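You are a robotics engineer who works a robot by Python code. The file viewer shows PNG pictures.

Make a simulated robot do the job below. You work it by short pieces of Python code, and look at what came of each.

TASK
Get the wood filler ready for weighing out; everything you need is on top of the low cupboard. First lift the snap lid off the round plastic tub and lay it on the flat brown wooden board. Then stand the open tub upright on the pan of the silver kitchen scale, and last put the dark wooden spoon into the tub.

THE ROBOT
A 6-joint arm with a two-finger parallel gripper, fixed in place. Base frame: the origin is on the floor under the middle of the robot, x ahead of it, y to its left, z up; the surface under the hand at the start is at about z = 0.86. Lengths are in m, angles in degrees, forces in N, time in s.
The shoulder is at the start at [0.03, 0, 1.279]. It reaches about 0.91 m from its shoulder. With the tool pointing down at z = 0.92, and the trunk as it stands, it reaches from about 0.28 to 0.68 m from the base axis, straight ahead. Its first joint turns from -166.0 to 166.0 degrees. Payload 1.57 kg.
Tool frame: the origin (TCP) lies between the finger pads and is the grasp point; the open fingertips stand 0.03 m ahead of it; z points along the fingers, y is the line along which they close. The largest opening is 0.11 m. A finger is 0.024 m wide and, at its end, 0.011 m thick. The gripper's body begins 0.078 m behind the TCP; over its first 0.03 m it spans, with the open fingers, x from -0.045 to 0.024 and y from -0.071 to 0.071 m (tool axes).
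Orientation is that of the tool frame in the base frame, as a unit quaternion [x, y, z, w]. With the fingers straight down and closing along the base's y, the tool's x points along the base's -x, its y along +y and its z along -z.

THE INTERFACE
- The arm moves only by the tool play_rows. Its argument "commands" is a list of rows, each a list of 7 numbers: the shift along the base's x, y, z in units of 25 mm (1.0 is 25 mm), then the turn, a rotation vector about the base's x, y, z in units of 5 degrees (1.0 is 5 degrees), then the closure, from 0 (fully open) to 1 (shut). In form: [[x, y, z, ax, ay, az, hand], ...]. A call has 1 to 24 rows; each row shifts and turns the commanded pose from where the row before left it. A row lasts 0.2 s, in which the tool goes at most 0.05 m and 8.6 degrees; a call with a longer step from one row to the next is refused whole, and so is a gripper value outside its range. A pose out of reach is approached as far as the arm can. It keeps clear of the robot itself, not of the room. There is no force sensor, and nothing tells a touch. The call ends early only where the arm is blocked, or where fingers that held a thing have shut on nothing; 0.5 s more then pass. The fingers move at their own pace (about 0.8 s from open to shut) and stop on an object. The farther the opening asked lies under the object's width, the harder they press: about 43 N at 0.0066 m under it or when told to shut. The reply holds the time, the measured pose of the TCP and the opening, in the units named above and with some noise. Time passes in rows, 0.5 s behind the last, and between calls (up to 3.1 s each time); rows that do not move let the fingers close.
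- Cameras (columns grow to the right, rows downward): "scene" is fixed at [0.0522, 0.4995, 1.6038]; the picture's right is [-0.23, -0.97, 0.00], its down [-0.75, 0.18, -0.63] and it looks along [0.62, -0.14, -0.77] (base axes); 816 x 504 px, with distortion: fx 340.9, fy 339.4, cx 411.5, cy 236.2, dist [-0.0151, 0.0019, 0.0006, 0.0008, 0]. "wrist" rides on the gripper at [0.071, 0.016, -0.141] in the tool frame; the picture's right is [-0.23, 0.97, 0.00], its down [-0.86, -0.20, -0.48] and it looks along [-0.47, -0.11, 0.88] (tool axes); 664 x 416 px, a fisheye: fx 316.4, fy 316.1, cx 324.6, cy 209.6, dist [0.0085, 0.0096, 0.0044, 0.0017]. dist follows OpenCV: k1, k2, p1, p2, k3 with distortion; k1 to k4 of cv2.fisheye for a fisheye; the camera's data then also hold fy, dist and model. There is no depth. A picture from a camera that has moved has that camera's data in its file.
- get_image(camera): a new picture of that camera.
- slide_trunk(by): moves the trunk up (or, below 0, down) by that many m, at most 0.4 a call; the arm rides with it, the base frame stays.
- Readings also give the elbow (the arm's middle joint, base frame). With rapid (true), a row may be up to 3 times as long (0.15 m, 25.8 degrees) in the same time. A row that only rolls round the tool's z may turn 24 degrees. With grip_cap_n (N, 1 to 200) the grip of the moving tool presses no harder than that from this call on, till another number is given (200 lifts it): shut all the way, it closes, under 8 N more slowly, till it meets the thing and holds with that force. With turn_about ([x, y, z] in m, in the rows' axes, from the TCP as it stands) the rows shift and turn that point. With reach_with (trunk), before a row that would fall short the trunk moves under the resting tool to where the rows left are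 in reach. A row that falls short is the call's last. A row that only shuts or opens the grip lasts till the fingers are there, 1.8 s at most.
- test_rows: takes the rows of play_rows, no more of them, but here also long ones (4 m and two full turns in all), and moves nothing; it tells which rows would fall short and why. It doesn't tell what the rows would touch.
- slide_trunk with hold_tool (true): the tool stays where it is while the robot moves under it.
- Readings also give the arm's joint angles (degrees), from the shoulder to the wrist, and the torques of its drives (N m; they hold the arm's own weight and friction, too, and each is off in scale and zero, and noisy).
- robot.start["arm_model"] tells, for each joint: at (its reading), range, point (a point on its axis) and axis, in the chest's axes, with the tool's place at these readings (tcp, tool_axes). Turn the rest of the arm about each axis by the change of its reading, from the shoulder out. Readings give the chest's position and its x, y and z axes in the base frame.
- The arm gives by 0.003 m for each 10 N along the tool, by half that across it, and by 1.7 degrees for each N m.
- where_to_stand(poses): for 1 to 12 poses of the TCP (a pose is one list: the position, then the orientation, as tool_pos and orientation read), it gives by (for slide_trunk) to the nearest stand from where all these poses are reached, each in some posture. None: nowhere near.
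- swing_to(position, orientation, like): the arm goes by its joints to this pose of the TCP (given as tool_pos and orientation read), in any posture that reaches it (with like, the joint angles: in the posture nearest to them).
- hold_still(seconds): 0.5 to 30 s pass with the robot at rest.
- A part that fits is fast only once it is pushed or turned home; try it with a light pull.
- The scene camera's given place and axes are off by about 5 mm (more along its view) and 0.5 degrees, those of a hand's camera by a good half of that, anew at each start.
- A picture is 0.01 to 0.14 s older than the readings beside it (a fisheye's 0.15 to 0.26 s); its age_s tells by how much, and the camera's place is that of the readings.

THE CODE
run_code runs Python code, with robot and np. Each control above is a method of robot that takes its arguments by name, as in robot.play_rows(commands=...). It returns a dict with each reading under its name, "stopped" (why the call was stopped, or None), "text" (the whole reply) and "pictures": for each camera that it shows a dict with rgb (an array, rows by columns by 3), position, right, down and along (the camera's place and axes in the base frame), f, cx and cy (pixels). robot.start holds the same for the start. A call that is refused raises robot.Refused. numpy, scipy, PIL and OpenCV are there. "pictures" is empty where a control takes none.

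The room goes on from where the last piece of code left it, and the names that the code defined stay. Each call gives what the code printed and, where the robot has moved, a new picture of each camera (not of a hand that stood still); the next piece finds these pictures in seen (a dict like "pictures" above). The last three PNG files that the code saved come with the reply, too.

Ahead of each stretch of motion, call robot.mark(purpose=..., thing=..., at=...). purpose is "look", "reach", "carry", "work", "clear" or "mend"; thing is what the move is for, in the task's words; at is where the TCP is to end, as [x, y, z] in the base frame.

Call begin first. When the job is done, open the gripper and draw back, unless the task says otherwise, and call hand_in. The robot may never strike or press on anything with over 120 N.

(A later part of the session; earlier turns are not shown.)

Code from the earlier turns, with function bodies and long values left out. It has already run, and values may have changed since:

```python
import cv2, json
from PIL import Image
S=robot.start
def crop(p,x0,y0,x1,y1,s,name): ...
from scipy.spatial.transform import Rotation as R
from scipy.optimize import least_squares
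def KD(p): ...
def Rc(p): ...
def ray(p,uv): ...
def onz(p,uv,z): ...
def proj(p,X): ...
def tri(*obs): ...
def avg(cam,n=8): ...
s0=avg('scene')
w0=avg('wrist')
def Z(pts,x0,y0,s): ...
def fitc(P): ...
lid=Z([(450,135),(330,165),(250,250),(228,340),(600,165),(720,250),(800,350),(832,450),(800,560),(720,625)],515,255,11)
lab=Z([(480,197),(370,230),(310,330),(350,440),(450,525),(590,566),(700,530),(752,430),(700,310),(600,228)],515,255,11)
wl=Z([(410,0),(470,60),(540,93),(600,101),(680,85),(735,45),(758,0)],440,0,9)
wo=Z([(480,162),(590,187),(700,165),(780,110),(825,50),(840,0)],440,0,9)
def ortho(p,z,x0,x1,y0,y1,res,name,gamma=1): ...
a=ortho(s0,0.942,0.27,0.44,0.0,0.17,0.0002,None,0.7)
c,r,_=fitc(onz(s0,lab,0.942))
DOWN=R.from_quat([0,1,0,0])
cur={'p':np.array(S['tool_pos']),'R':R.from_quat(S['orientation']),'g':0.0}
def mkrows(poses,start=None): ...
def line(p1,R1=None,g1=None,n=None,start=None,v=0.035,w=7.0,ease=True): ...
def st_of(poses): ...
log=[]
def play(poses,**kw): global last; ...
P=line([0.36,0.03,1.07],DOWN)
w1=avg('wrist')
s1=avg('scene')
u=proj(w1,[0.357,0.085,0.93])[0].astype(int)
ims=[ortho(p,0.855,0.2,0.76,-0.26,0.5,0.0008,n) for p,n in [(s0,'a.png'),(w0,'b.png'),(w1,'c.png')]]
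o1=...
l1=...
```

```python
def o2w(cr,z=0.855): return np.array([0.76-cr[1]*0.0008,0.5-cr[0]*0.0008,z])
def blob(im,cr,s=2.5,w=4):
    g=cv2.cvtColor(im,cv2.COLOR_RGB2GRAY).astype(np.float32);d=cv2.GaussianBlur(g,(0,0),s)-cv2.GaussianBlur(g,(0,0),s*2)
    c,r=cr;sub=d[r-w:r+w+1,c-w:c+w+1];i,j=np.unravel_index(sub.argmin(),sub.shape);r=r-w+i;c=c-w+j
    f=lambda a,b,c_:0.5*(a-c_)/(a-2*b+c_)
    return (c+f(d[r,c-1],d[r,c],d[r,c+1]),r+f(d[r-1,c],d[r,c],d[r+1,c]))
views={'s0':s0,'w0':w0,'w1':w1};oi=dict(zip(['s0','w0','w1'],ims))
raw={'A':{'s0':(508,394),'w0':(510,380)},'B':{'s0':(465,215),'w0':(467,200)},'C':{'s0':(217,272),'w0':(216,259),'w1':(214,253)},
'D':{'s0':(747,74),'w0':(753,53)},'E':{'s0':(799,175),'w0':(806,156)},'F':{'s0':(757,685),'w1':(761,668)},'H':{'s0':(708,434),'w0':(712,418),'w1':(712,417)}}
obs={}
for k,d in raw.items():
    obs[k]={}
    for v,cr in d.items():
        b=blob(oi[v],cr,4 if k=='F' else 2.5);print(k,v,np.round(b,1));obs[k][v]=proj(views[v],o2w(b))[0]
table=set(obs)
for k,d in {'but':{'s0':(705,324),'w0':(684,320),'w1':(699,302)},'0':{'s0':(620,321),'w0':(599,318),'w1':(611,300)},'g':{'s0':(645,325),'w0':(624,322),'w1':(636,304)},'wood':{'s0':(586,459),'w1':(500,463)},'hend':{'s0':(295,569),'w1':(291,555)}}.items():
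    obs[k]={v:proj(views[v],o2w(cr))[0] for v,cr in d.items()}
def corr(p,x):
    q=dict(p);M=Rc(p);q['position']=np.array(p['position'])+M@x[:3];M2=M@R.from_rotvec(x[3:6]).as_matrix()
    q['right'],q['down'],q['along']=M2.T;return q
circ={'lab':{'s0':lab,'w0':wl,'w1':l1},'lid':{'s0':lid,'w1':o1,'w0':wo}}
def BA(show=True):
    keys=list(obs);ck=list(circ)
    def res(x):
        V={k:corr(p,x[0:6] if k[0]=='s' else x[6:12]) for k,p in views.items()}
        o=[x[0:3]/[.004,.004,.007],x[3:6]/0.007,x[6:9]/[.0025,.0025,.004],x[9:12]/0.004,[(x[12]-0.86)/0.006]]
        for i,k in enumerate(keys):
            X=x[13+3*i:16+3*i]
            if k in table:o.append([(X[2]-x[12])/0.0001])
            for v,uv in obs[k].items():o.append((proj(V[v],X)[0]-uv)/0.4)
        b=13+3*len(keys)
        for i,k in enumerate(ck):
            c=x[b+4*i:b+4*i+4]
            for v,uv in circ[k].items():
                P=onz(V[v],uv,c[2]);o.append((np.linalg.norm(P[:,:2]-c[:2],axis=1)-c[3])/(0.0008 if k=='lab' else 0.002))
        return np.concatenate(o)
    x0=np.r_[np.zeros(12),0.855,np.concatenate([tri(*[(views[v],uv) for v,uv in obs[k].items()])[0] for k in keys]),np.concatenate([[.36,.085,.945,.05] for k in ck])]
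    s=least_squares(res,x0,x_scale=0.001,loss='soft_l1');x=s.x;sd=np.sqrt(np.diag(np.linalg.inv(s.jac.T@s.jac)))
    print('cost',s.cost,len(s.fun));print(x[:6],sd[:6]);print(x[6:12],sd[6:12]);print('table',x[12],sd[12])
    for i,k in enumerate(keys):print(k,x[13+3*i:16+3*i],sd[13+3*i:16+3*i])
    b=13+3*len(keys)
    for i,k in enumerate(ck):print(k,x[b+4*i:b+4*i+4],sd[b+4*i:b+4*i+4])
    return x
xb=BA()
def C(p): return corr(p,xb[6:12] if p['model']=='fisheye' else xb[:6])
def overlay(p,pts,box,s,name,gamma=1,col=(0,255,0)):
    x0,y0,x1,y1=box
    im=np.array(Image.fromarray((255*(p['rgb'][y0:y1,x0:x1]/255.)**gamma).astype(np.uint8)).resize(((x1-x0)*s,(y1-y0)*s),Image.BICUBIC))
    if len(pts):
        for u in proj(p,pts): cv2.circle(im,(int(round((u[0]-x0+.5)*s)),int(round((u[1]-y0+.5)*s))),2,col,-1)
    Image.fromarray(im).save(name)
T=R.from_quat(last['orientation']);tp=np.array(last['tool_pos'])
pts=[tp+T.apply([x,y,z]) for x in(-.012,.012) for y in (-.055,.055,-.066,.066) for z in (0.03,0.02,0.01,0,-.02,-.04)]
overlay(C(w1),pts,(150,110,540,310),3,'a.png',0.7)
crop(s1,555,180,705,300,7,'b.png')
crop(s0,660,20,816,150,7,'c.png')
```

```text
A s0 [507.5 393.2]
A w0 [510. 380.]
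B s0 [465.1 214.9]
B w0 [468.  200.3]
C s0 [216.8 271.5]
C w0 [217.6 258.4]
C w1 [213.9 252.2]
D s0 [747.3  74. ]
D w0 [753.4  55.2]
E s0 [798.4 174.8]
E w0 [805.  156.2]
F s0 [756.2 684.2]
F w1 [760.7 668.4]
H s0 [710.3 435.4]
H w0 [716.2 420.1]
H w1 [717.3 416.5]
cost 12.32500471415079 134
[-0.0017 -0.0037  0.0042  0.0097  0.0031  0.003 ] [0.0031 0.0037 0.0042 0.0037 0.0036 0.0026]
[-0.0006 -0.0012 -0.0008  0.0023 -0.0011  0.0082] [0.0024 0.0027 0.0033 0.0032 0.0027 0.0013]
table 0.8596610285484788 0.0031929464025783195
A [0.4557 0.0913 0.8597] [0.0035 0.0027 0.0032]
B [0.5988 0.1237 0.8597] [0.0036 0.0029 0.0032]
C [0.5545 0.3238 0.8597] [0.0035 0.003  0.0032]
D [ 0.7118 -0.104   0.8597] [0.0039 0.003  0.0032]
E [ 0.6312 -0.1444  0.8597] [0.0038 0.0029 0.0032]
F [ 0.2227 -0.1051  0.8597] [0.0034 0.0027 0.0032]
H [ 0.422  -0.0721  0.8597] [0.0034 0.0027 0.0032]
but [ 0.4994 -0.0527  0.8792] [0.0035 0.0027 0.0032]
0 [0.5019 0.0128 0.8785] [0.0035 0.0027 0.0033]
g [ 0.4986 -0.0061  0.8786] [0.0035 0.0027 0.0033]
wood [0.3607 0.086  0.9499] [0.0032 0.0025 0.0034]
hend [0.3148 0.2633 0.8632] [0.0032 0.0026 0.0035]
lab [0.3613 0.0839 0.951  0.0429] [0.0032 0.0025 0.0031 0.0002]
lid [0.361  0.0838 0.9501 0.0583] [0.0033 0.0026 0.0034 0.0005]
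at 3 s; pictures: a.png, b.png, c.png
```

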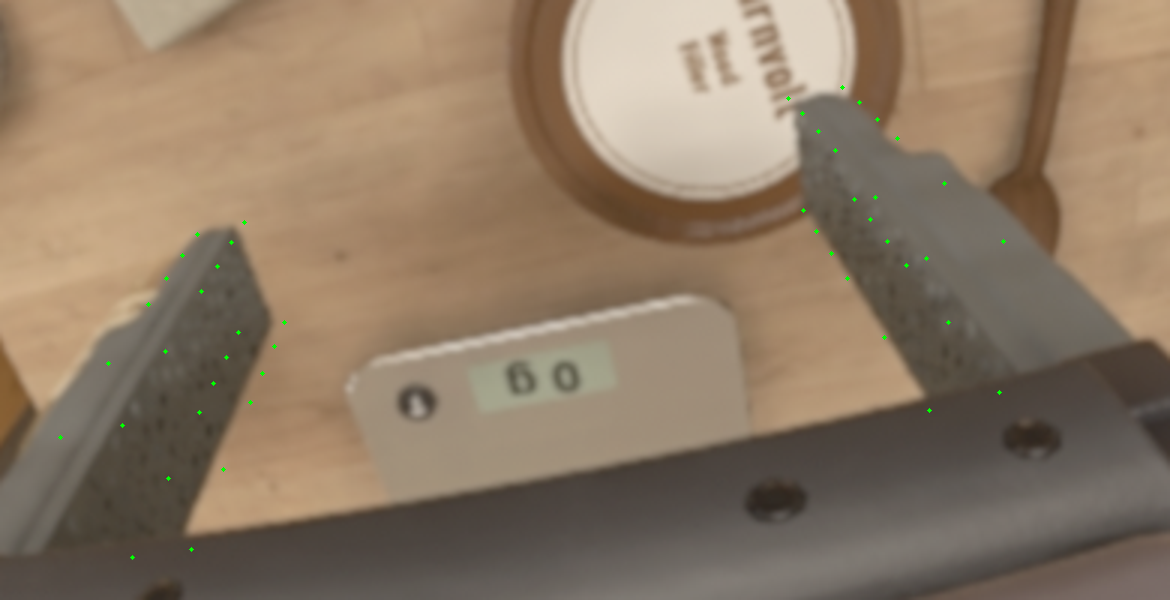

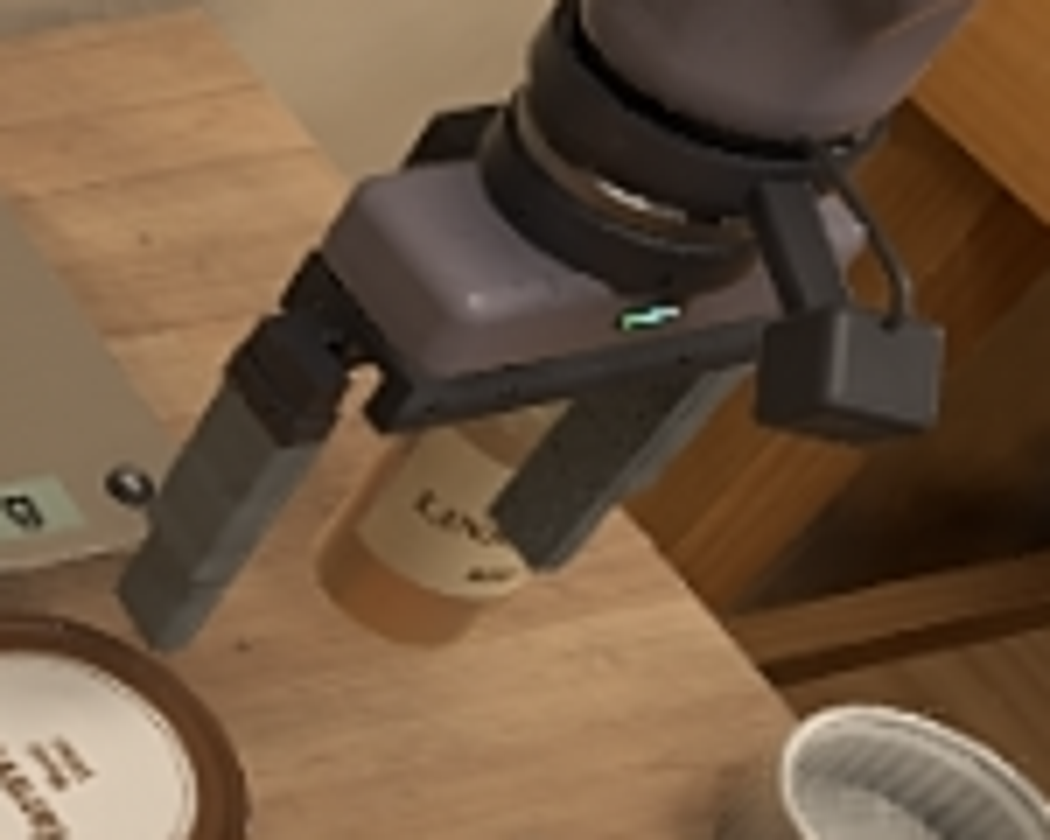

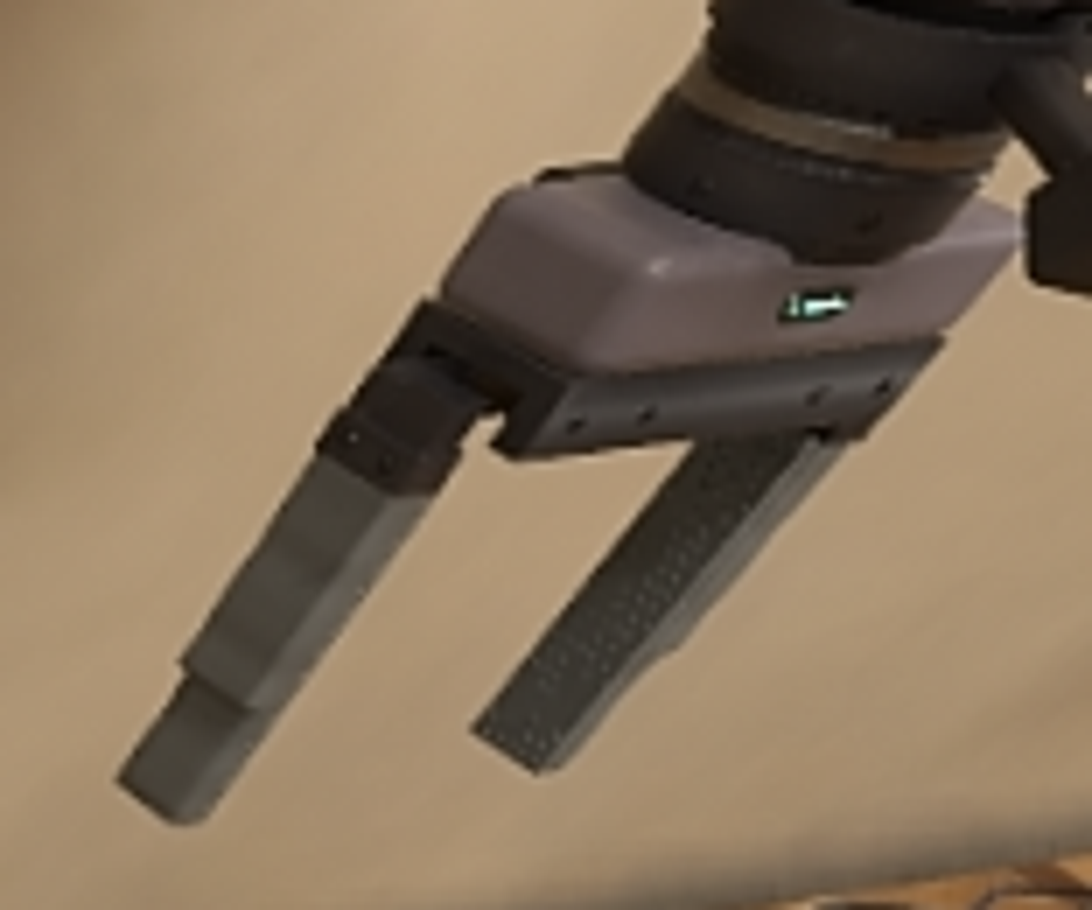

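```python
def cr_(p,box,s,gamma=0.7):
    x0,y0,x1,y1=box
    return np.array(Image.fromarray((255*(p['rgb'][y0:y1,x0:x1]/255.)**gamma).astype(np.uint8)).resize(((x1-x0)*s,(y1-y0)*s),Image.BICUBIC))
Image.fromarray(np.vstack([cr_(s0,(670,105,750,145),12),cr_(s1,(565,240,645,280),12)])).save('a.png')
Image.fromarray(np.hstack([cr_(w0,(200,175,250,235),10),cr_(w0,(400,130,450,190),10)])).save('b.png')
Image.fromarray(np.hstack([cr_(w1,(200,175,250,235),10),cr_(w1,(400,130,450,190),10)])).save('c.png')
for w,r_ in [(w0,S),(w1,log[0])]:
    T=R.from_quat(r_['orientation']);print(T.inv().apply(w['position']-np.array(r_['tool_pos'])), (T.inv().as_matrix()@Rc(w)).round(4))
print(last['pictures'].keys())
print(robot.get_image(camera='wrist')['text'])
```

```text
[ 0.073   0.0168 -0.1404] [[-0.2262 -0.8557 -0.4655]
 [ 0.9741 -0.1991 -0.1072]
 [-0.0009 -0.4777  0.8785]]
[ 0.0699  0.0174 -0.1411] [[-0.2262 -0.8552 -0.4664]
 [ 0.9741 -0.1986 -0.1083]
 [-0.     -0.4788  0.8779]]
dict_keys([])
taken
at 3 s; pictures: a.png, b.png, c.png
```

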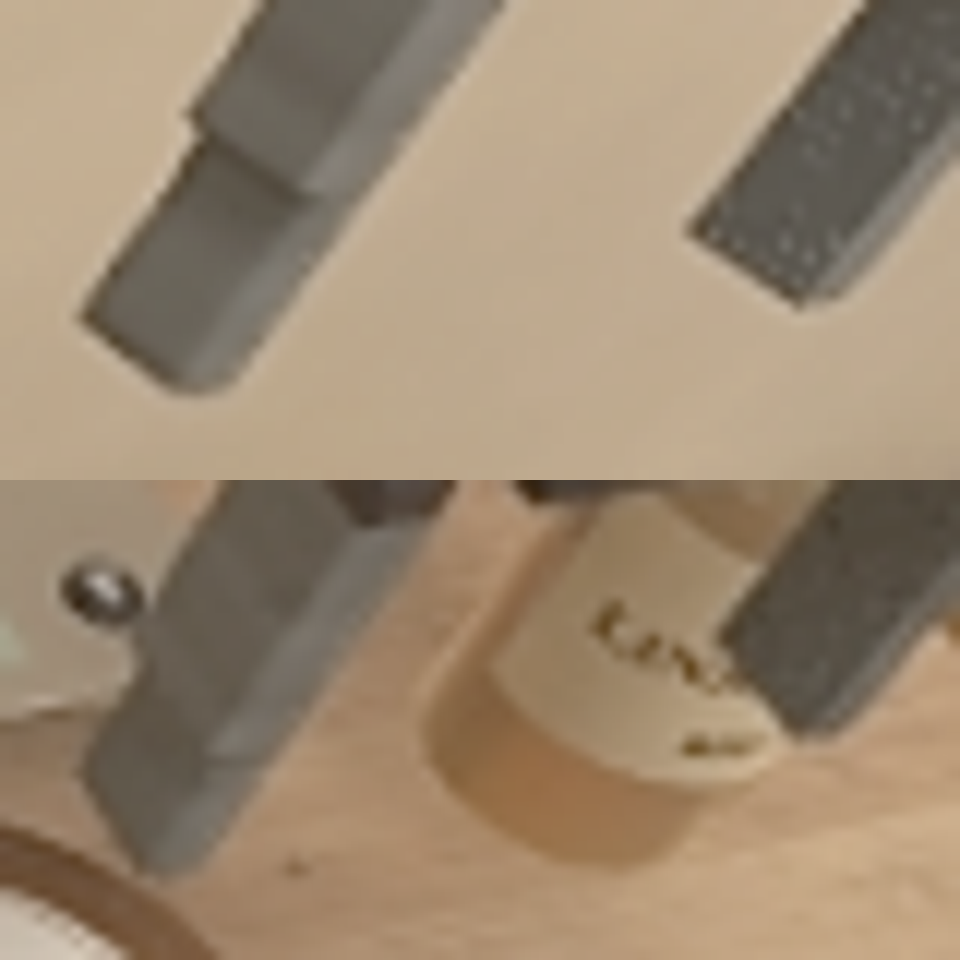

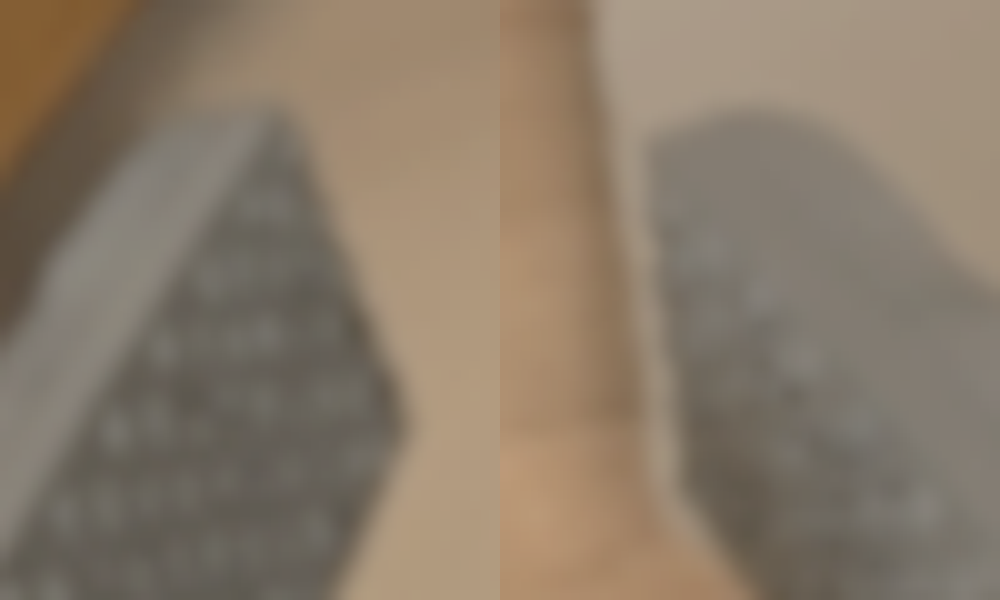

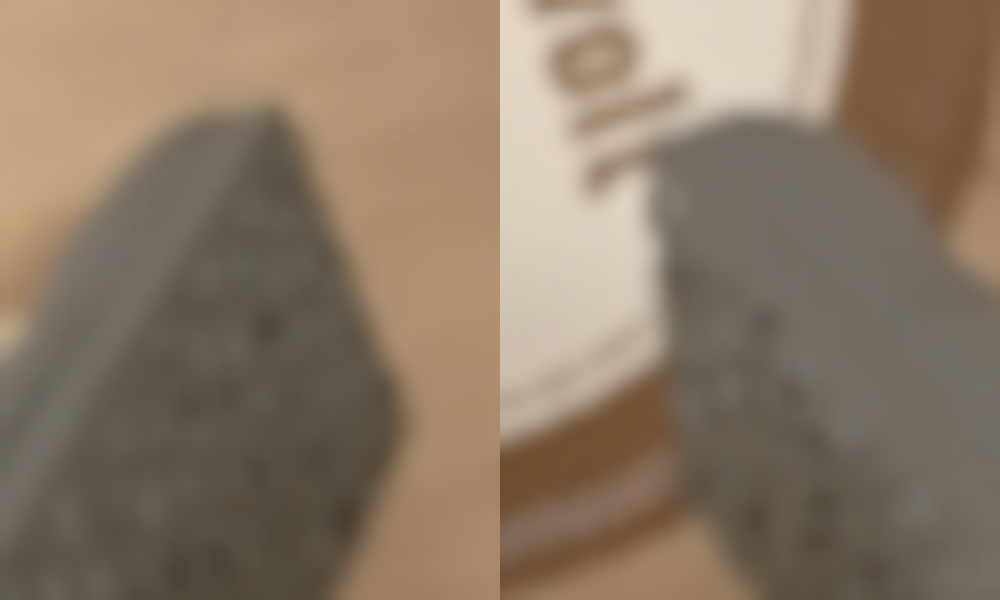

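```python
print(np.array([robot.get_image(camera='wrist')['pictures']['wrist']['position'] for i in range(4)]))
CO=np.array([0.0713,0.0164,-0.1407]);CR=R.from_matrix(np.array([[-0.2262,-0.8554,-0.4660],[0.9741,-0.1988,-0.1078],[-0.0003,-0.4783,0.8782]]))
def toolof(w):
    T=R.from_matrix(Rc(w))*CR.inv();return np.array(w['position'])-T.apply(CO),T
for w in (w0,w1): p,T=toolof(w);print(p,T.as_quat())
views['s1']=s1
# view, wrist pic giving the pose, sign x, sign y, half opening, uv
fobs=[('w0',w0,1,-1,.055,Z([(280,95)],200,175,10)[0]),('w0',w0,-1,-1,.055,Z([(413,425)],200,175,10)[0]),('w0',w0,1,1,.055,Z([(140,145)],400,130,10)[0]),('w0',w0,-1,1,.055,Z([(182,485)],400,130,10)[0]),
('s0',w0,-1,-1,.055,Z([(683,233)],670,105,12)[0]),('s0',w0,1,-1,.055,Z([(805,311)],670,105,12)[0]),('s0',w0,1,1,.055,Z([(230,386)],670,105,12)[0]),
('s1',w1,-1,-1,.055,Z([(717,160)],565,240,12)[0]),('s1',w1,1,-1,.055,Z([(803,265)],565,240,12)[0]),('s1',w1,1,1,.055,Z([(200,390)],565,240,12)[0])]
def BA():
    keys=list(obs);ck=list(circ)
    def res(x):
        V={k:corr(p,x[0:6] if k[0]=='s' else x[6:12]) for k,p in views.items()}
        o=[x[0:3]/[.004,.004,.007],x[3:6]/0.007,x[6:9]/[.0025,.0025,.004],x[9:12]/0.004,[(x[12]-0.86)/0.006]]
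        for i,k in enumerate(keys):
            X=x[13+3*i:16+3*i]
            if k in table:o.append([(X[2]-x[12])/0.0001])
            for v,uv in obs[k].items():o.append((proj(V[v],X)[0]-uv)/0.4)
        b=13+3*len(keys)
        for i,k in enumerate(ck):
            c=x[b+4*i:b+4*i+4]
            for v,uv in circ[k].items():
                P=onz(V[v],uv,c[2]);o.append((np.linalg.norm(P[:,:2]-c[:2],axis=1)-c[3])/(0.0008 if k=='lab' else 0.002))
        f=x[-3:];o.append(f/[0.001,0.0007,0.002])
        for v,w,sx,sy,h,uv in fobs:
            p,T=toolof(w);o.append((proj(V[v],p+T.apply([sx*(.012+f[0]),sy*(h+f[1]),.03+f[2]]))[0]-uv)/0.6)
        return np.concatenate(o)
    x0=np.r_[np.zeros(12),0.855,np.concatenate([tri(*[(views[v],uv) for v,uv in obs[k].items()])[0] for k in keys]),np.concatenate([[.36,.085,.945,.05] for k in ck]),0,0,0]
    s=least_squares(res,x0,x_scale=0.001,loss='soft_l1');x=s.x;sd=np.sqrt(np.diag(np.linalg.inv(s.jac.T@s.jac)))
    print('cost',s.cost,len(s.fun));print(x[:6],sd[:6]);print(x[6:12],sd[6:12]);print('table',x[12],sd[12])
    for i,k in enumerate(keys):print(k,x[13+3*i:16+3*i],sd[13+3*i:16+3*i])
    b=13+3*len(keys)
    for i,k in enumerate(ck):print(k,x[b+4*i:b+4*i+4],sd[b+4*i:b+4*i+4])
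    print('finger',x[-3:],sd[-3:],s.fun[-2*len(fobs):].round(1))
    return x
xb=BA()
```

```text
[[0.2868 0.0471 1.2117]
 [0.2868 0.0471 1.2117]
 [0.2868 0.0471 1.2117]
 [0.2868 0.0471 1.2117]]
[ 0.499  -0.21    1.2511] [0.001  1.     0.0003 0.0007]
[0.3584 0.0302 1.0712] [ 0.001   1.     -0.0012  0.0012]
cost 19.454074327585577 157
[-0.0006 -0.0052  0.0063  0.0088  0.0003  0.0028] [0.0023 0.0031 0.0027 0.0033 0.0031 0.002 ]
[ 0.0011 -0.      0.0008  0.0024  0.0005  0.0076] [0.0005 0.001  0.0018 0.0028 0.0024 0.0012]
table 0.8593693606242208 0.0021757466674088215
A [0.4576 0.093  0.8594] [0.0013 0.0009 0.0022]
B [0.6006 0.1256 0.8594] [0.0015 0.0011 0.0022]
C [0.5562 0.3256 0.8594] [0.0015 0.0014 0.0022]
D [ 0.7137 -0.1018  0.8594] [0.0018 0.0012 0.0022]
E [ 0.6333 -0.1422  0.8594] [0.0016 0.0011 0.0022]
F [ 0.2253 -0.1032  0.8594] [0.0009 0.0009 0.0022]
H [ 0.4241 -0.0702  0.8594] [0.0011 0.0008 0.0022]
but [ 0.5015 -0.0507  0.8786] [0.0012 0.0008 0.0022]
0 [0.5038 0.0147 0.8782] [0.0013 0.0007 0.0023]
g [ 0.5006 -0.0041  0.8782] [0.0013 0.0008 0.0023]
wood [0.3626 0.0875 0.95  ] [0.0009 0.0005 0.0024]
hend [0.3167 0.2643 0.8637] [0.001  0.0009 0.0026]
lab [0.3633 0.0853 0.951  0.0428] [0.0008 0.0005 0.002  0.0002]
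lid [0.363  0.0853 0.95   0.0581] [0.001  0.0007 0.0024 0.0005]
finger [-0.0005  0.001  -0.    ] [0.0003 0.0004 0.0017] [ 0.6  0.9 -0.2 -0.5 -0.3 -2.6  0.3  0.9  0.5  0.2 -1.1 -0.2  0.   1.3
  0.3 -0.8 -0.1 -0.7  1.1 -0.3]
at 3 s; pictures: none, as the robot has not moved
```

```python
cx,cy=0.3632,0.0853
def ring(r,z,n=48,c=None):
    c=(cx,cy) if c is None else c
    a=np.linspace(0,2*np.pi,n,endpoint=False);return np.c_[c[0]+r*np.cos(a),c[1]+r*np.sin(a),np.full(n,z)]
from scipy.ndimage import map_coordinates
def samp(p,X):
    uv=proj(p,X);return np.stack([map_coordinates(p['rgb'][...,k].astype(float),[uv[:,1],uv[:,0]],order=3) for k in range(3)],1)
W=C(w1);pts=[]
for a in np.radians(np.arange(0,360,10)):
    rs=np.arange(0.054,0.063,0.0001);X=np.c_[cx+rs*np.cos(a),cy+rs*np.sin(a),np.full(len(rs),0.951)]
    v=samp(W,X).mean(1);i=np.gradient(v).argmax();print(int(round(np.degrees(a))),round(rs[i],4),end='; ')
overlay(C(s0),np.vstack([ring(.058,.952),ring(.058,.942),ring(.0495,.860)]),(520,260,600,335),13,'a.png',0.6)
overlay(C(w0),np.vstack([ring(.058,.952),ring(.058,.942),ring(.0495,.860)]),(445,0,545,35),11,'b.png',0.6)
print()
Sc=C(s0)
for a in np.radians([80,125,135,150,165]):
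    zs=np.arange(0.958,0.93,-0.001);X=np.c_[np.full(len(zs),cx+.058*np.cos(a)),np.full(len(zs),cy+.058*np.sin(a)),zs]
    print(np.degrees(a).round(),samp(Sc,X)[:,1].round().astype(int))
# wall silhouette
for uv in Z([(222,365),(195,425),(172,490),(685,648),(640,695),(580,745)],515,255,11):
    d=ray(Sc,uv)[0];o=Sc['position'];t=((np.array([cx,cy])-o[:2])@d[:2])/(d[:2]@d[:2]);X=o+t*d;print(X,np.hypot(X[0]-cx,X[1]-cy))
```

```text
0 0.0577; 10 0.0576; 20 0.0579; 30 0.0612; 40 0.0587; 50 0.0622; 60 0.0579; 70 0.0576; 80 0.0578; 90 0.0575; 100 0.0577; 110 0.0577; 120 0.0578; 130 0.0577; 140 0.0578; 150 0.0579; 160 0.0578; 170 0.0582; 180 0.0586; 190 0.0587; 200 0.0587; 210 0.0587; 220 0.059; 230 0.0585; 240 0.0587; 250 0.0579; 260 0.058; 270 0.0578; 280 0.0582; 290 0.0581; 300 0.0583; 310 0.058; 320 0.0578; 330 0.0578; 340 0.0575; 350 0.058; 
80.0 [ 59  57  55  52  48  43  39  36  33  32  34  39  47  58  69  79  87  93
  97  98  98  98  99  99 101 102 103 105]
125.0 [ 61  64  67  68  67  63  58  51  46  41  38  35  32  31  34  46  66  89
 109 121 123 119 113 106 100  96  94  95]
135.0 [ 63  67  71  72  69  62  53  46  40  37  35  34  34  37  44  57  74  93
 108 116 118 113 105  99  95  94  96  99]
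150.0 [ 58  66  75  82  84  79  68  56  45  38  34  32  34  40  50  64  80  93
 103 106 104  98  92  89  92  99 109 118]
165.0 [ 68  72  74  74  72  66  56  44  35  31  35  45  59  73  85  93  98 102
 104 107 108 109 109 109 111 114 117 120]
[0.4016 0.1199 0.9063] 0.05170181395638569
[0.401  0.1193 0.8817] 0.05081586337506464
[0.3995 0.1177 0.8548] 0.04864927999595843
[0.3181 0.0588 0.9068] 0.05235071654030195
[0.319  0.0592 0.884 ] 0.05130631727255165
[0.3217 0.0605 0.8556] 0.04832722270295414
at 3 s; pictures: a.png, b.png
```

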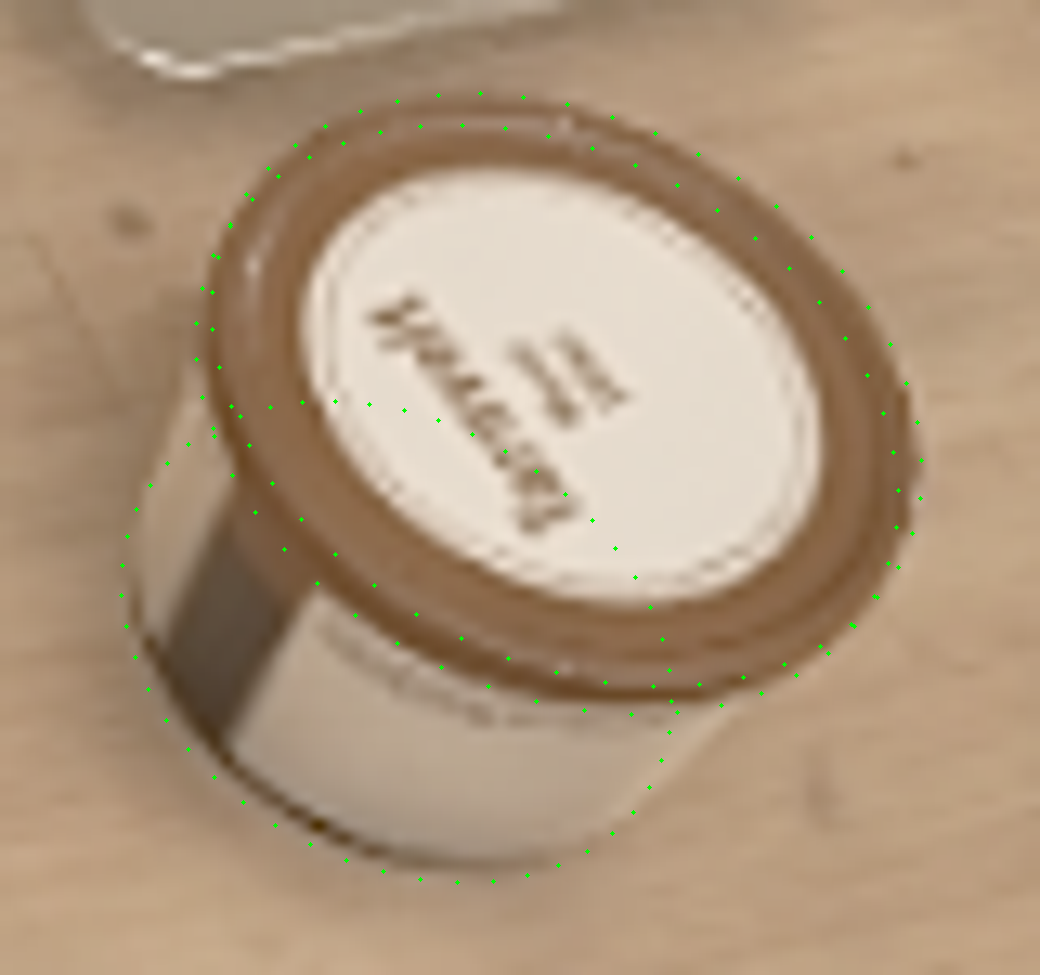

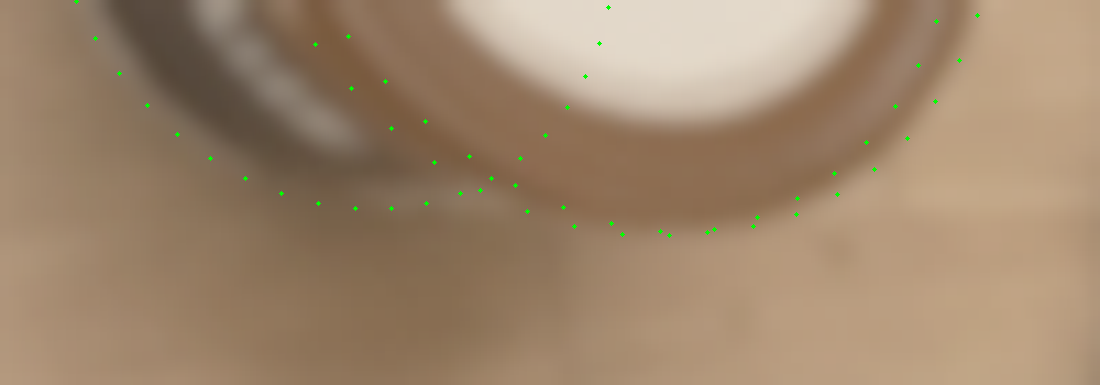

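```python
cur['p']=np.array([0.3584,0.0303,1.0705])
def look(n=6):
    global w,s
    w=avg('wrist',n);s=avg('scene',n);p,T=toolof(w)
    print('tool by cam',p,'err mm',((p-cur['p'])*1000).round(1),'deg',np.degrees((T*cur['R'].inv()).as_rotvec()).round(2))
    return w,s
robot.mark(purpose='reach',thing='snap lid of the round plastic tub',at=[0.395,0.0853,0.970])
r=play(line([0.399,0.0853,0.992],DOWN,n=6))
w2,s2=look()
p,T=toolof(w2)
tips=[p+T.apply([x,y,0.03]) for x in(-.012,.012) for y in (-.055,.055)]
overlay(C(w2),np.vstack([ring(.0575,.952),ring(.0428,.951),tips]),(170,0,480,260),3,'a.png',0.7)
overlay(C(s2),np.vstack([ring(.0575,.952),tips]),(510,220,630,335),8,'b.png',0.7)
```

```text
time: 4.6
tool_pos: [0.3991, 0.0851, 0.9931]
orientation: [0.0, 1.0, 0.0, 0.0]
opening: 0.1099
joint angles: [-13.0, 38.7, 0.0, 122.8, -5.4, 21.4, 7.6]
joint torques: [-0.88, -15.28, -0.03, -3.46, 0.02, 0.01, -0.17]
elbow: [0.2699, 0.0566, 1.5238]
joints allow a turn about the tool's z of: [160.0, -180.0]
trunk travel left (down, up): [-0.272, 0.318]
chest position: [0.0004, -0.0006, 1.2782]
chest axes: [[1.0, 0.0, 0.0], [0.0, 1.0, 0.0001], [0.0, -0.0001, 1.0]]
ERR mm [ 0.1 -0.2  1.1] deg [0. 0. 0.] stopped None
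tool by cam [0.3996 0.0855 0.9918] err mm [ 0.6  0.2 -0.2] deg [ 0.01 -0.1  -0.08]
at 5 s; pictures: scene, wrist, a.png, b.png
```

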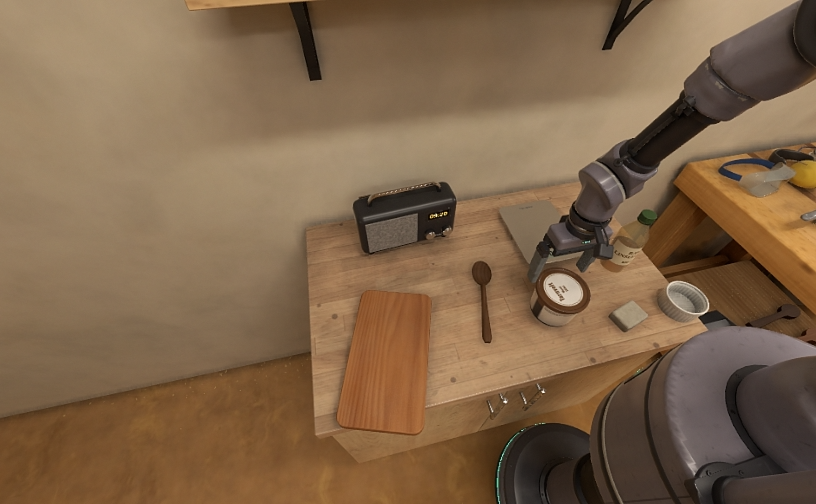

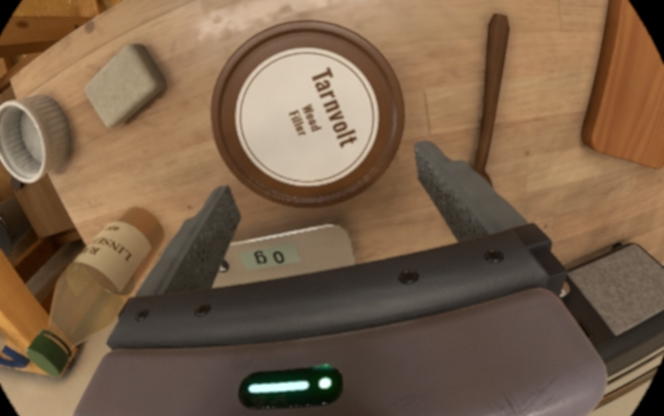

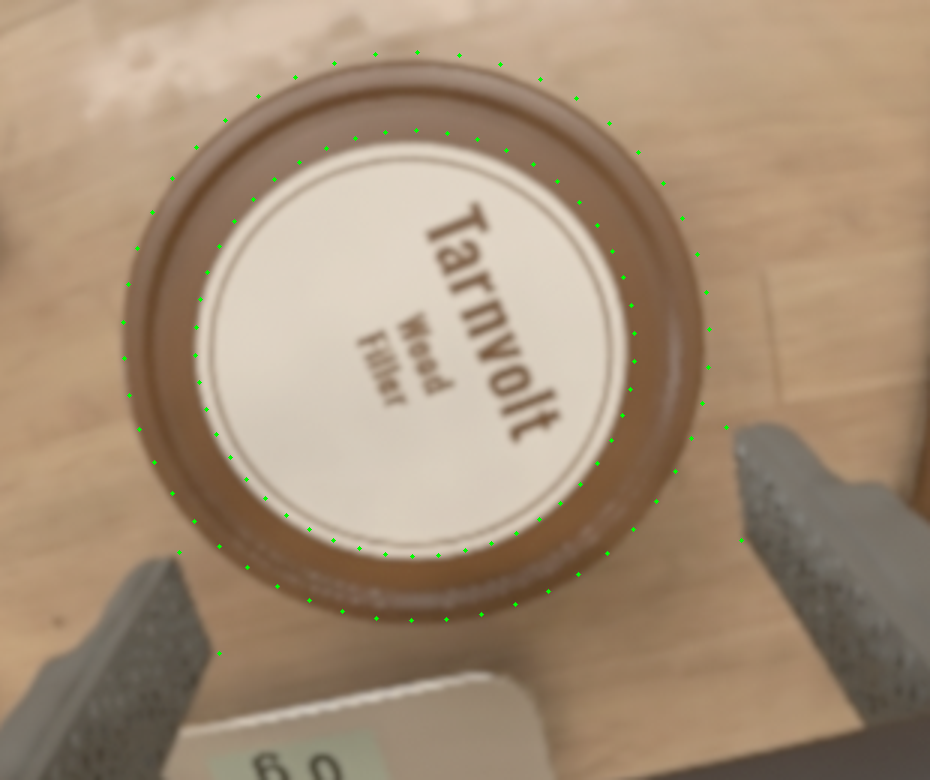

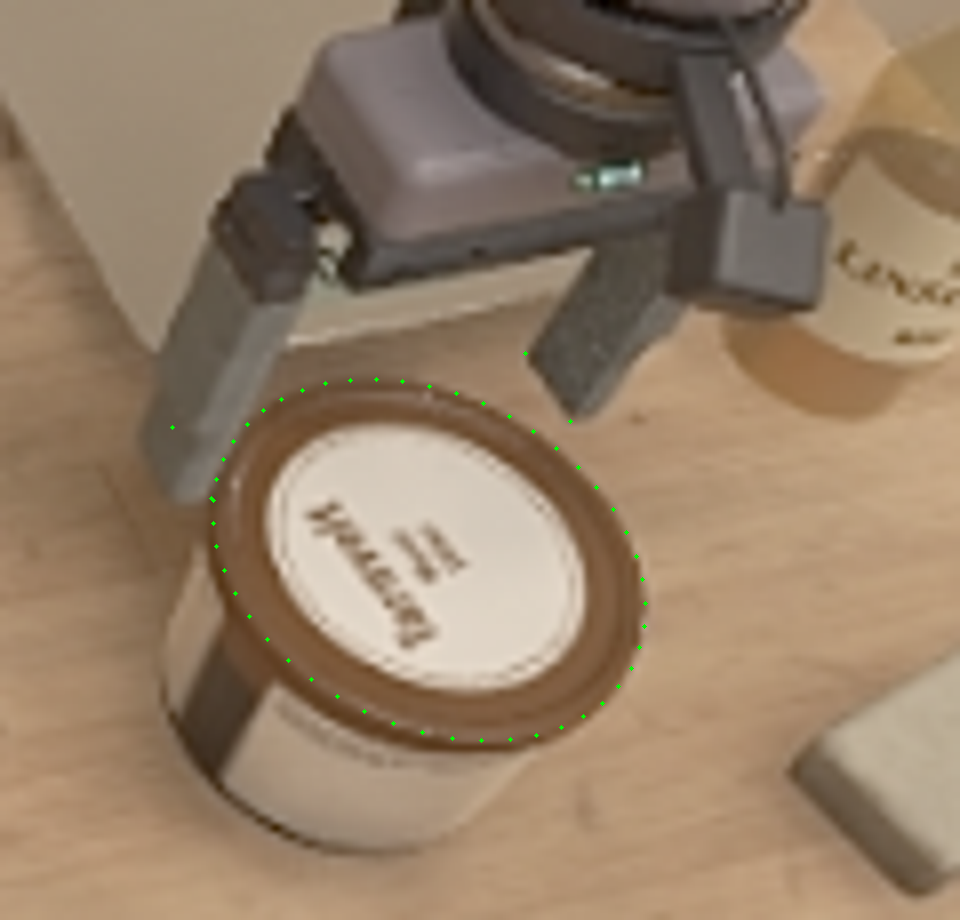

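```python
def edges(p,c,r0,r1,z,sign,angs):
    out=[]
    for a in np.radians(angs):
        rs=np.arange(r0,r1,0.0001);X=np.c_[c[0]+rs*np.cos(a),c[1]+rs*np.sin(a),np.full(len(rs),z)]
        v=(samp(p,X).mean(1).clip(0)/255)**2.2;i=(sign*np.gradient(v)).argmax();out.append(proj(p,X[i])[0])
    return np.array(out)
views['w2']=w2;views['s2']=s2
A1=[a for a in range(0,360,15) if not 15<=a<=60];A2=list(range(0,360,15))
circ['lab']={'s0':edges(C(s0),(cx,cy),.040,.047,.951,-1,A2),'w0':edges(C(w0),(cx,cy),.039,.047,.951,-1,range(-30,31,15)),'w1':edges(C(w1),(cx,cy),.040,.047,.951,-1,A1),'w2':edges(C(w2),(cx,cy),.039,.047,.951,-1,A2)}
circ['lid']={'s0':lid,'w1':edges(C(w1),(cx,cy),.054,.062,.951,1,A1),'w2':edges(C(w2),(cx,cy),.0545,.062,.951,1,A2)}
xb=BA()
for v in ['w1','w2']:
    for z in (.946,.948,.950,.952): print(v,z,fitc(onz(C(views[v]),circ['lid'][v],z))[:2],fitc(onz(C(views[v]),circ['lab'][v],z))[:2])
```

```text
cost 26.405825583659308 228
[-0.0003 -0.0059  0.0056  0.0096 -0.0006  0.0043] [0.0022 0.003  0.0025 0.0031 0.0029 0.0019]
[ 0.0018 -0.0008  0.0012 -0.0021 -0.0027  0.0082] [0.0005 0.0009 0.0018 0.0022 0.0022 0.0012]
table 0.8576409585717953 0.0022190074247081643
A [0.4598 0.0919 0.8576] [0.0011 0.0009 0.0022]
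B [0.6031 0.1245 0.8576] [0.0013 0.0011 0.0022]
C [0.5587 0.3247 0.8576] [0.0013 0.0013 0.0022]
D [ 0.7165 -0.1033  0.8576] [0.0016 0.0011 0.0022]
E [ 0.6356 -0.1436  0.8576] [0.0014 0.001  0.0022]
F [ 0.2258 -0.1041  0.8576] [0.0009 0.0009 0.0022]
H [ 0.4257 -0.0714  0.8576] [0.0011 0.0008 0.0022]
but [ 0.5033 -0.0519  0.8774] [0.0011 0.0007 0.0022]
0 [0.5059 0.0137 0.8766] [0.0011 0.0007 0.0023]
g [ 0.5026 -0.0053  0.8767] [0.0011 0.0008 0.0023]
wood [0.3633 0.0872 0.9494] [0.0008 0.0005 0.0025]
hend [0.3182 0.264  0.8619] [0.0009 0.0009 0.0026]
lab [0.3646 0.0844 0.9495 0.042 ] [0.0007 0.0003 0.002  0.0002]
lid [0.3647 0.0845 0.9486 0.0585] [0.0008 0.0005 0.0026 0.0005]
finger [-0.0006  0.0007 -0.0004] [0.0003 0.0004 0.0017] [ 0.6  1.3 -0.1 -0.5 -0.3 -2.5  0.3  0.8  0.4  0.3 -1.3 -0.2  0.1  1.4
  0.5 -0.5  0.1 -0.5  1.5  0. ]
w1 0.946 (array([0.365 , 0.0853]), np.float64(0.0592)) (array([0.3652, 0.0853]), np.float64(0.0428))
w1 0.948 (array([0.3645, 0.085 ]), np.float64(0.0588)) (array([0.3647, 0.085 ]), np.float64(0.0424))
w1 0.95 (array([0.3639, 0.0847]), np.float64(0.0583)) (array([0.3641, 0.0847]), np.float64(0.0421))
w1 0.952 (array([0.3633, 0.0844]), np.float64(0.0579)) (array([0.3635, 0.0844]), np.float64(0.0418))
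w2 0.946 (array([0.3658, 0.0837]), np.float64(0.0592)) (array([0.3657, 0.0837]), np.float64(0.0427))
w2 0.948 (array([0.3654, 0.084 ]), np.float64(0.0585)) (array([0.3653, 0.0839]), np.float64(0.0422))
w2 0.95 (array([0.365 , 0.0842]), np.float64(0.0579)) (array([0.3649, 0.0842]), np.float64(0.0418))
w2 0.952 (array([0.3646, 0.0844]), np.float64(0.0573)) (array([0.3645, 0.0844]), np.float64(0.0413))
at 5 s; pictures: none, as the robot has not moved
```

```python
cx,cy=0.3648,0.0843
P=[(np.array([0.3995,0.0845,0.983]),DOWN,0),(np.array([0.399,0.0842,0.973]),DOWN,0),(np.array([0.3970,0.0842,0.969]),DOWN,0)]
r=play(P)
w3,s3=look()
p,T=toolof(w3)
tips=[p+T.apply([x,y,z]) for x in(-.012,.012) for y in (-.055,.055) for z in (.03,.02)]
overlay(C(w3),np.vstack([ring(.058,.950),tips]),(170,0,480,260),3,'a.png',0.7)
overlay(C(s3),[],(510,220,630,335),8,'b.png',0.7)
e=edges(C(w3),(cx,cy),.039,.047,.95,-1,A2)
for z in (.948,.95,.952): print(z,fitc(onz(C(w3),e,z))[:2])
```

```text
time: 5.6
tool_pos: [0.396, 0.0825, 0.9693]
orientation: [0.0, 1.0, 0.001, 0.0]
opening: 0.1099
joint angles: [-12.8, 42.3, 0.0, 122.5, -4.2, 17.5, 8.2]
joint torques: [0.14, -15.8, 0.38, -3.14, 0.06, -0.11, -0.15]
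elbow: [0.2808, 0.0581, 1.5066]
joints allow a turn about the tool's z of: [160.0, -180.0]
trunk travel left (down, up): [-0.272, 0.318]
chest position: [0.0004, -0.0004, 1.2782]
chest axes: [[1.0, 0.0, 0.0], [0.0, 1.0, 0.0], [0.0, 0.0, 1.0]]
ERR mm [-1.  -1.7  0.3] deg [0.11 0.   0.  ] stopped None
tool by cam [0.3973 0.0833 0.9692] err mm [ 0.3 -0.9  0.2] deg [ 0.04 -0.07 -0.12]
0.948 (array([0.3628, 0.0825]), np.float64(0.0421))
0.95 (array([0.3624, 0.0827]), np.float64(0.0415))
0.952 (array([0.3619, 0.083 ]), np.float64(0.041))
at 6 s; pictures: scene, wrist, a.png, b.png
```

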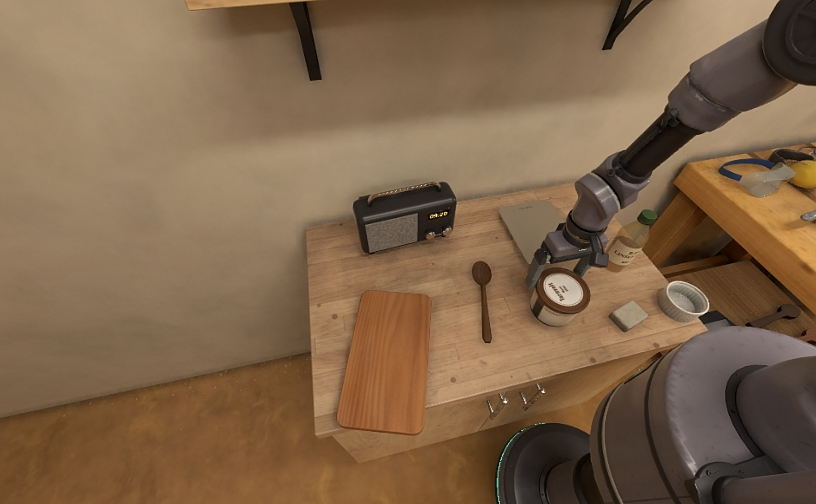

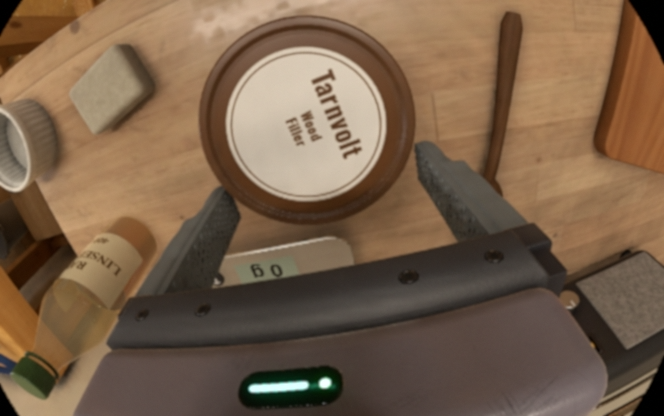

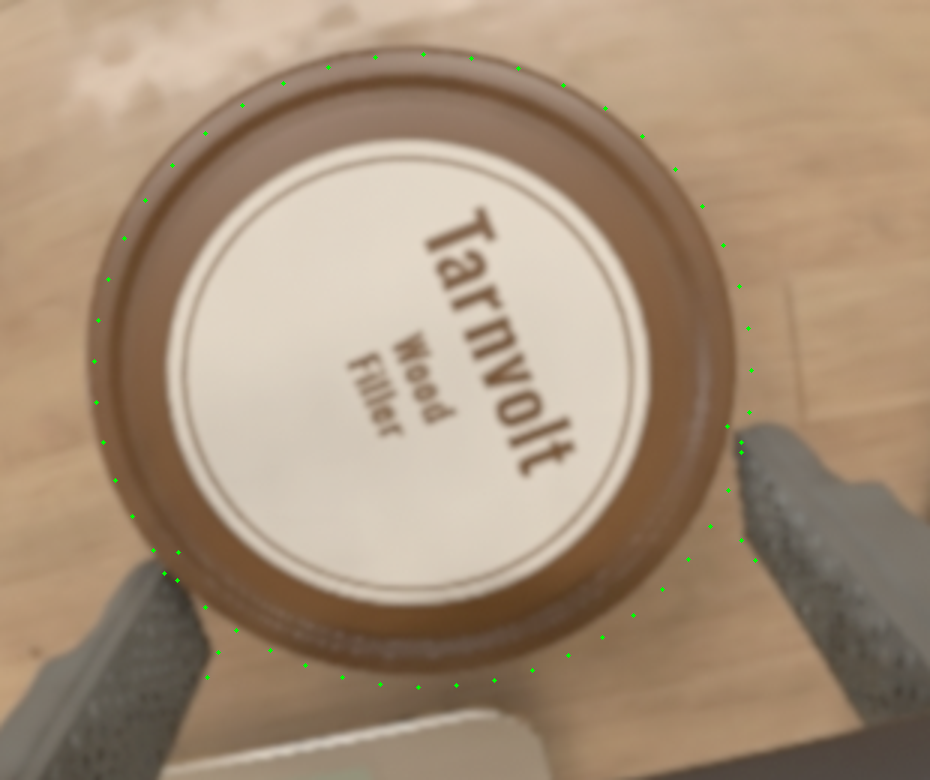

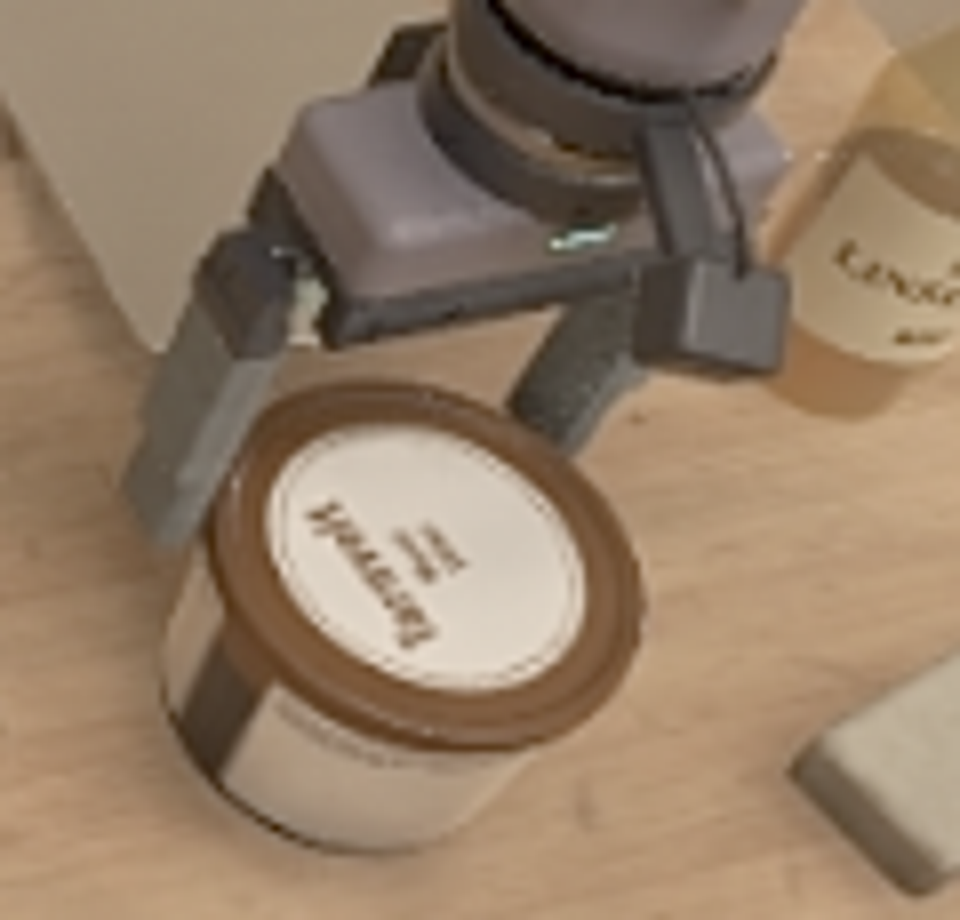

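```python
robot.mark(purpose='reach',thing='snap lid of the round plastic tub',at=[0.395,0.084,0.969])
q=np.array([0.3950,0.0838,0.969])
r=play([(q,DOWN,0),(q,DOWN,1)],grip_cap_n=16)
w4,s4=look()
def labfit(w,zs=(.95,),c=None):
    c=c or (cx-.002,cy-.001)
    for z in zs:
        e=edges(C(w),c,.037,.049,z,-1,A2);print(z,fitc(onz(C(w),e,z))[:2])
labfit(w4);labfit(s0);labfit(s3);labfit(s4)
overlay(C(w4),[],(170,0,480,260),3,'a.png',0.7)
overlay(C(s4),[],(510,220,630,335),8,'b.png',0.7)
```

```text
time: 7.1
tool_pos: [0.3961, 0.0837, 0.9704]
orientation: [0.0, 1.0, 0.0, 0.001]
opening: 0.1077
joint angles: [-12.9, 42.2, 0.0, 122.8, -4.4, 17.2, 8.6]
joint torques: [-0.69, -15.3, 0.4, -3.2, -0.01, 0.02, -0.14]
elbow: [0.2788, 0.0574, 1.5087]
joints allow a turn about the tool's z of: [160.0, -180.0]
trunk travel left (down, up): [-0.272, 0.318]
chest position: [0.0004, -0.0004, 1.2782]
chest axes: [[1.0, 0.0, 0.0], [0.0, 1.0, 0.0], [0.0, 0.0, 1.0]]
ERR mm [ 1.1 -0.1  1.4] deg [ 0.   -0.11  0.  ] stopped None
tool by cam [0.3952 0.0831 0.9674] err mm [ 0.2 -0.7 -1.6] deg [ 0.02 -0.09 -0.21]
0.95 (array([0.3621, 0.0835]), np.float64(0.0412))
0.95 (array([0.3643, 0.0846]), np.float64(0.0419))
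0.95 (array([0.3635, 0.0846]), np.float64(0.0414))
0.95 (array([0.3635, 0.0851]), np.float64(0.0414))
at 7 s; pictures: scene, wrist, a.png, b.png
```

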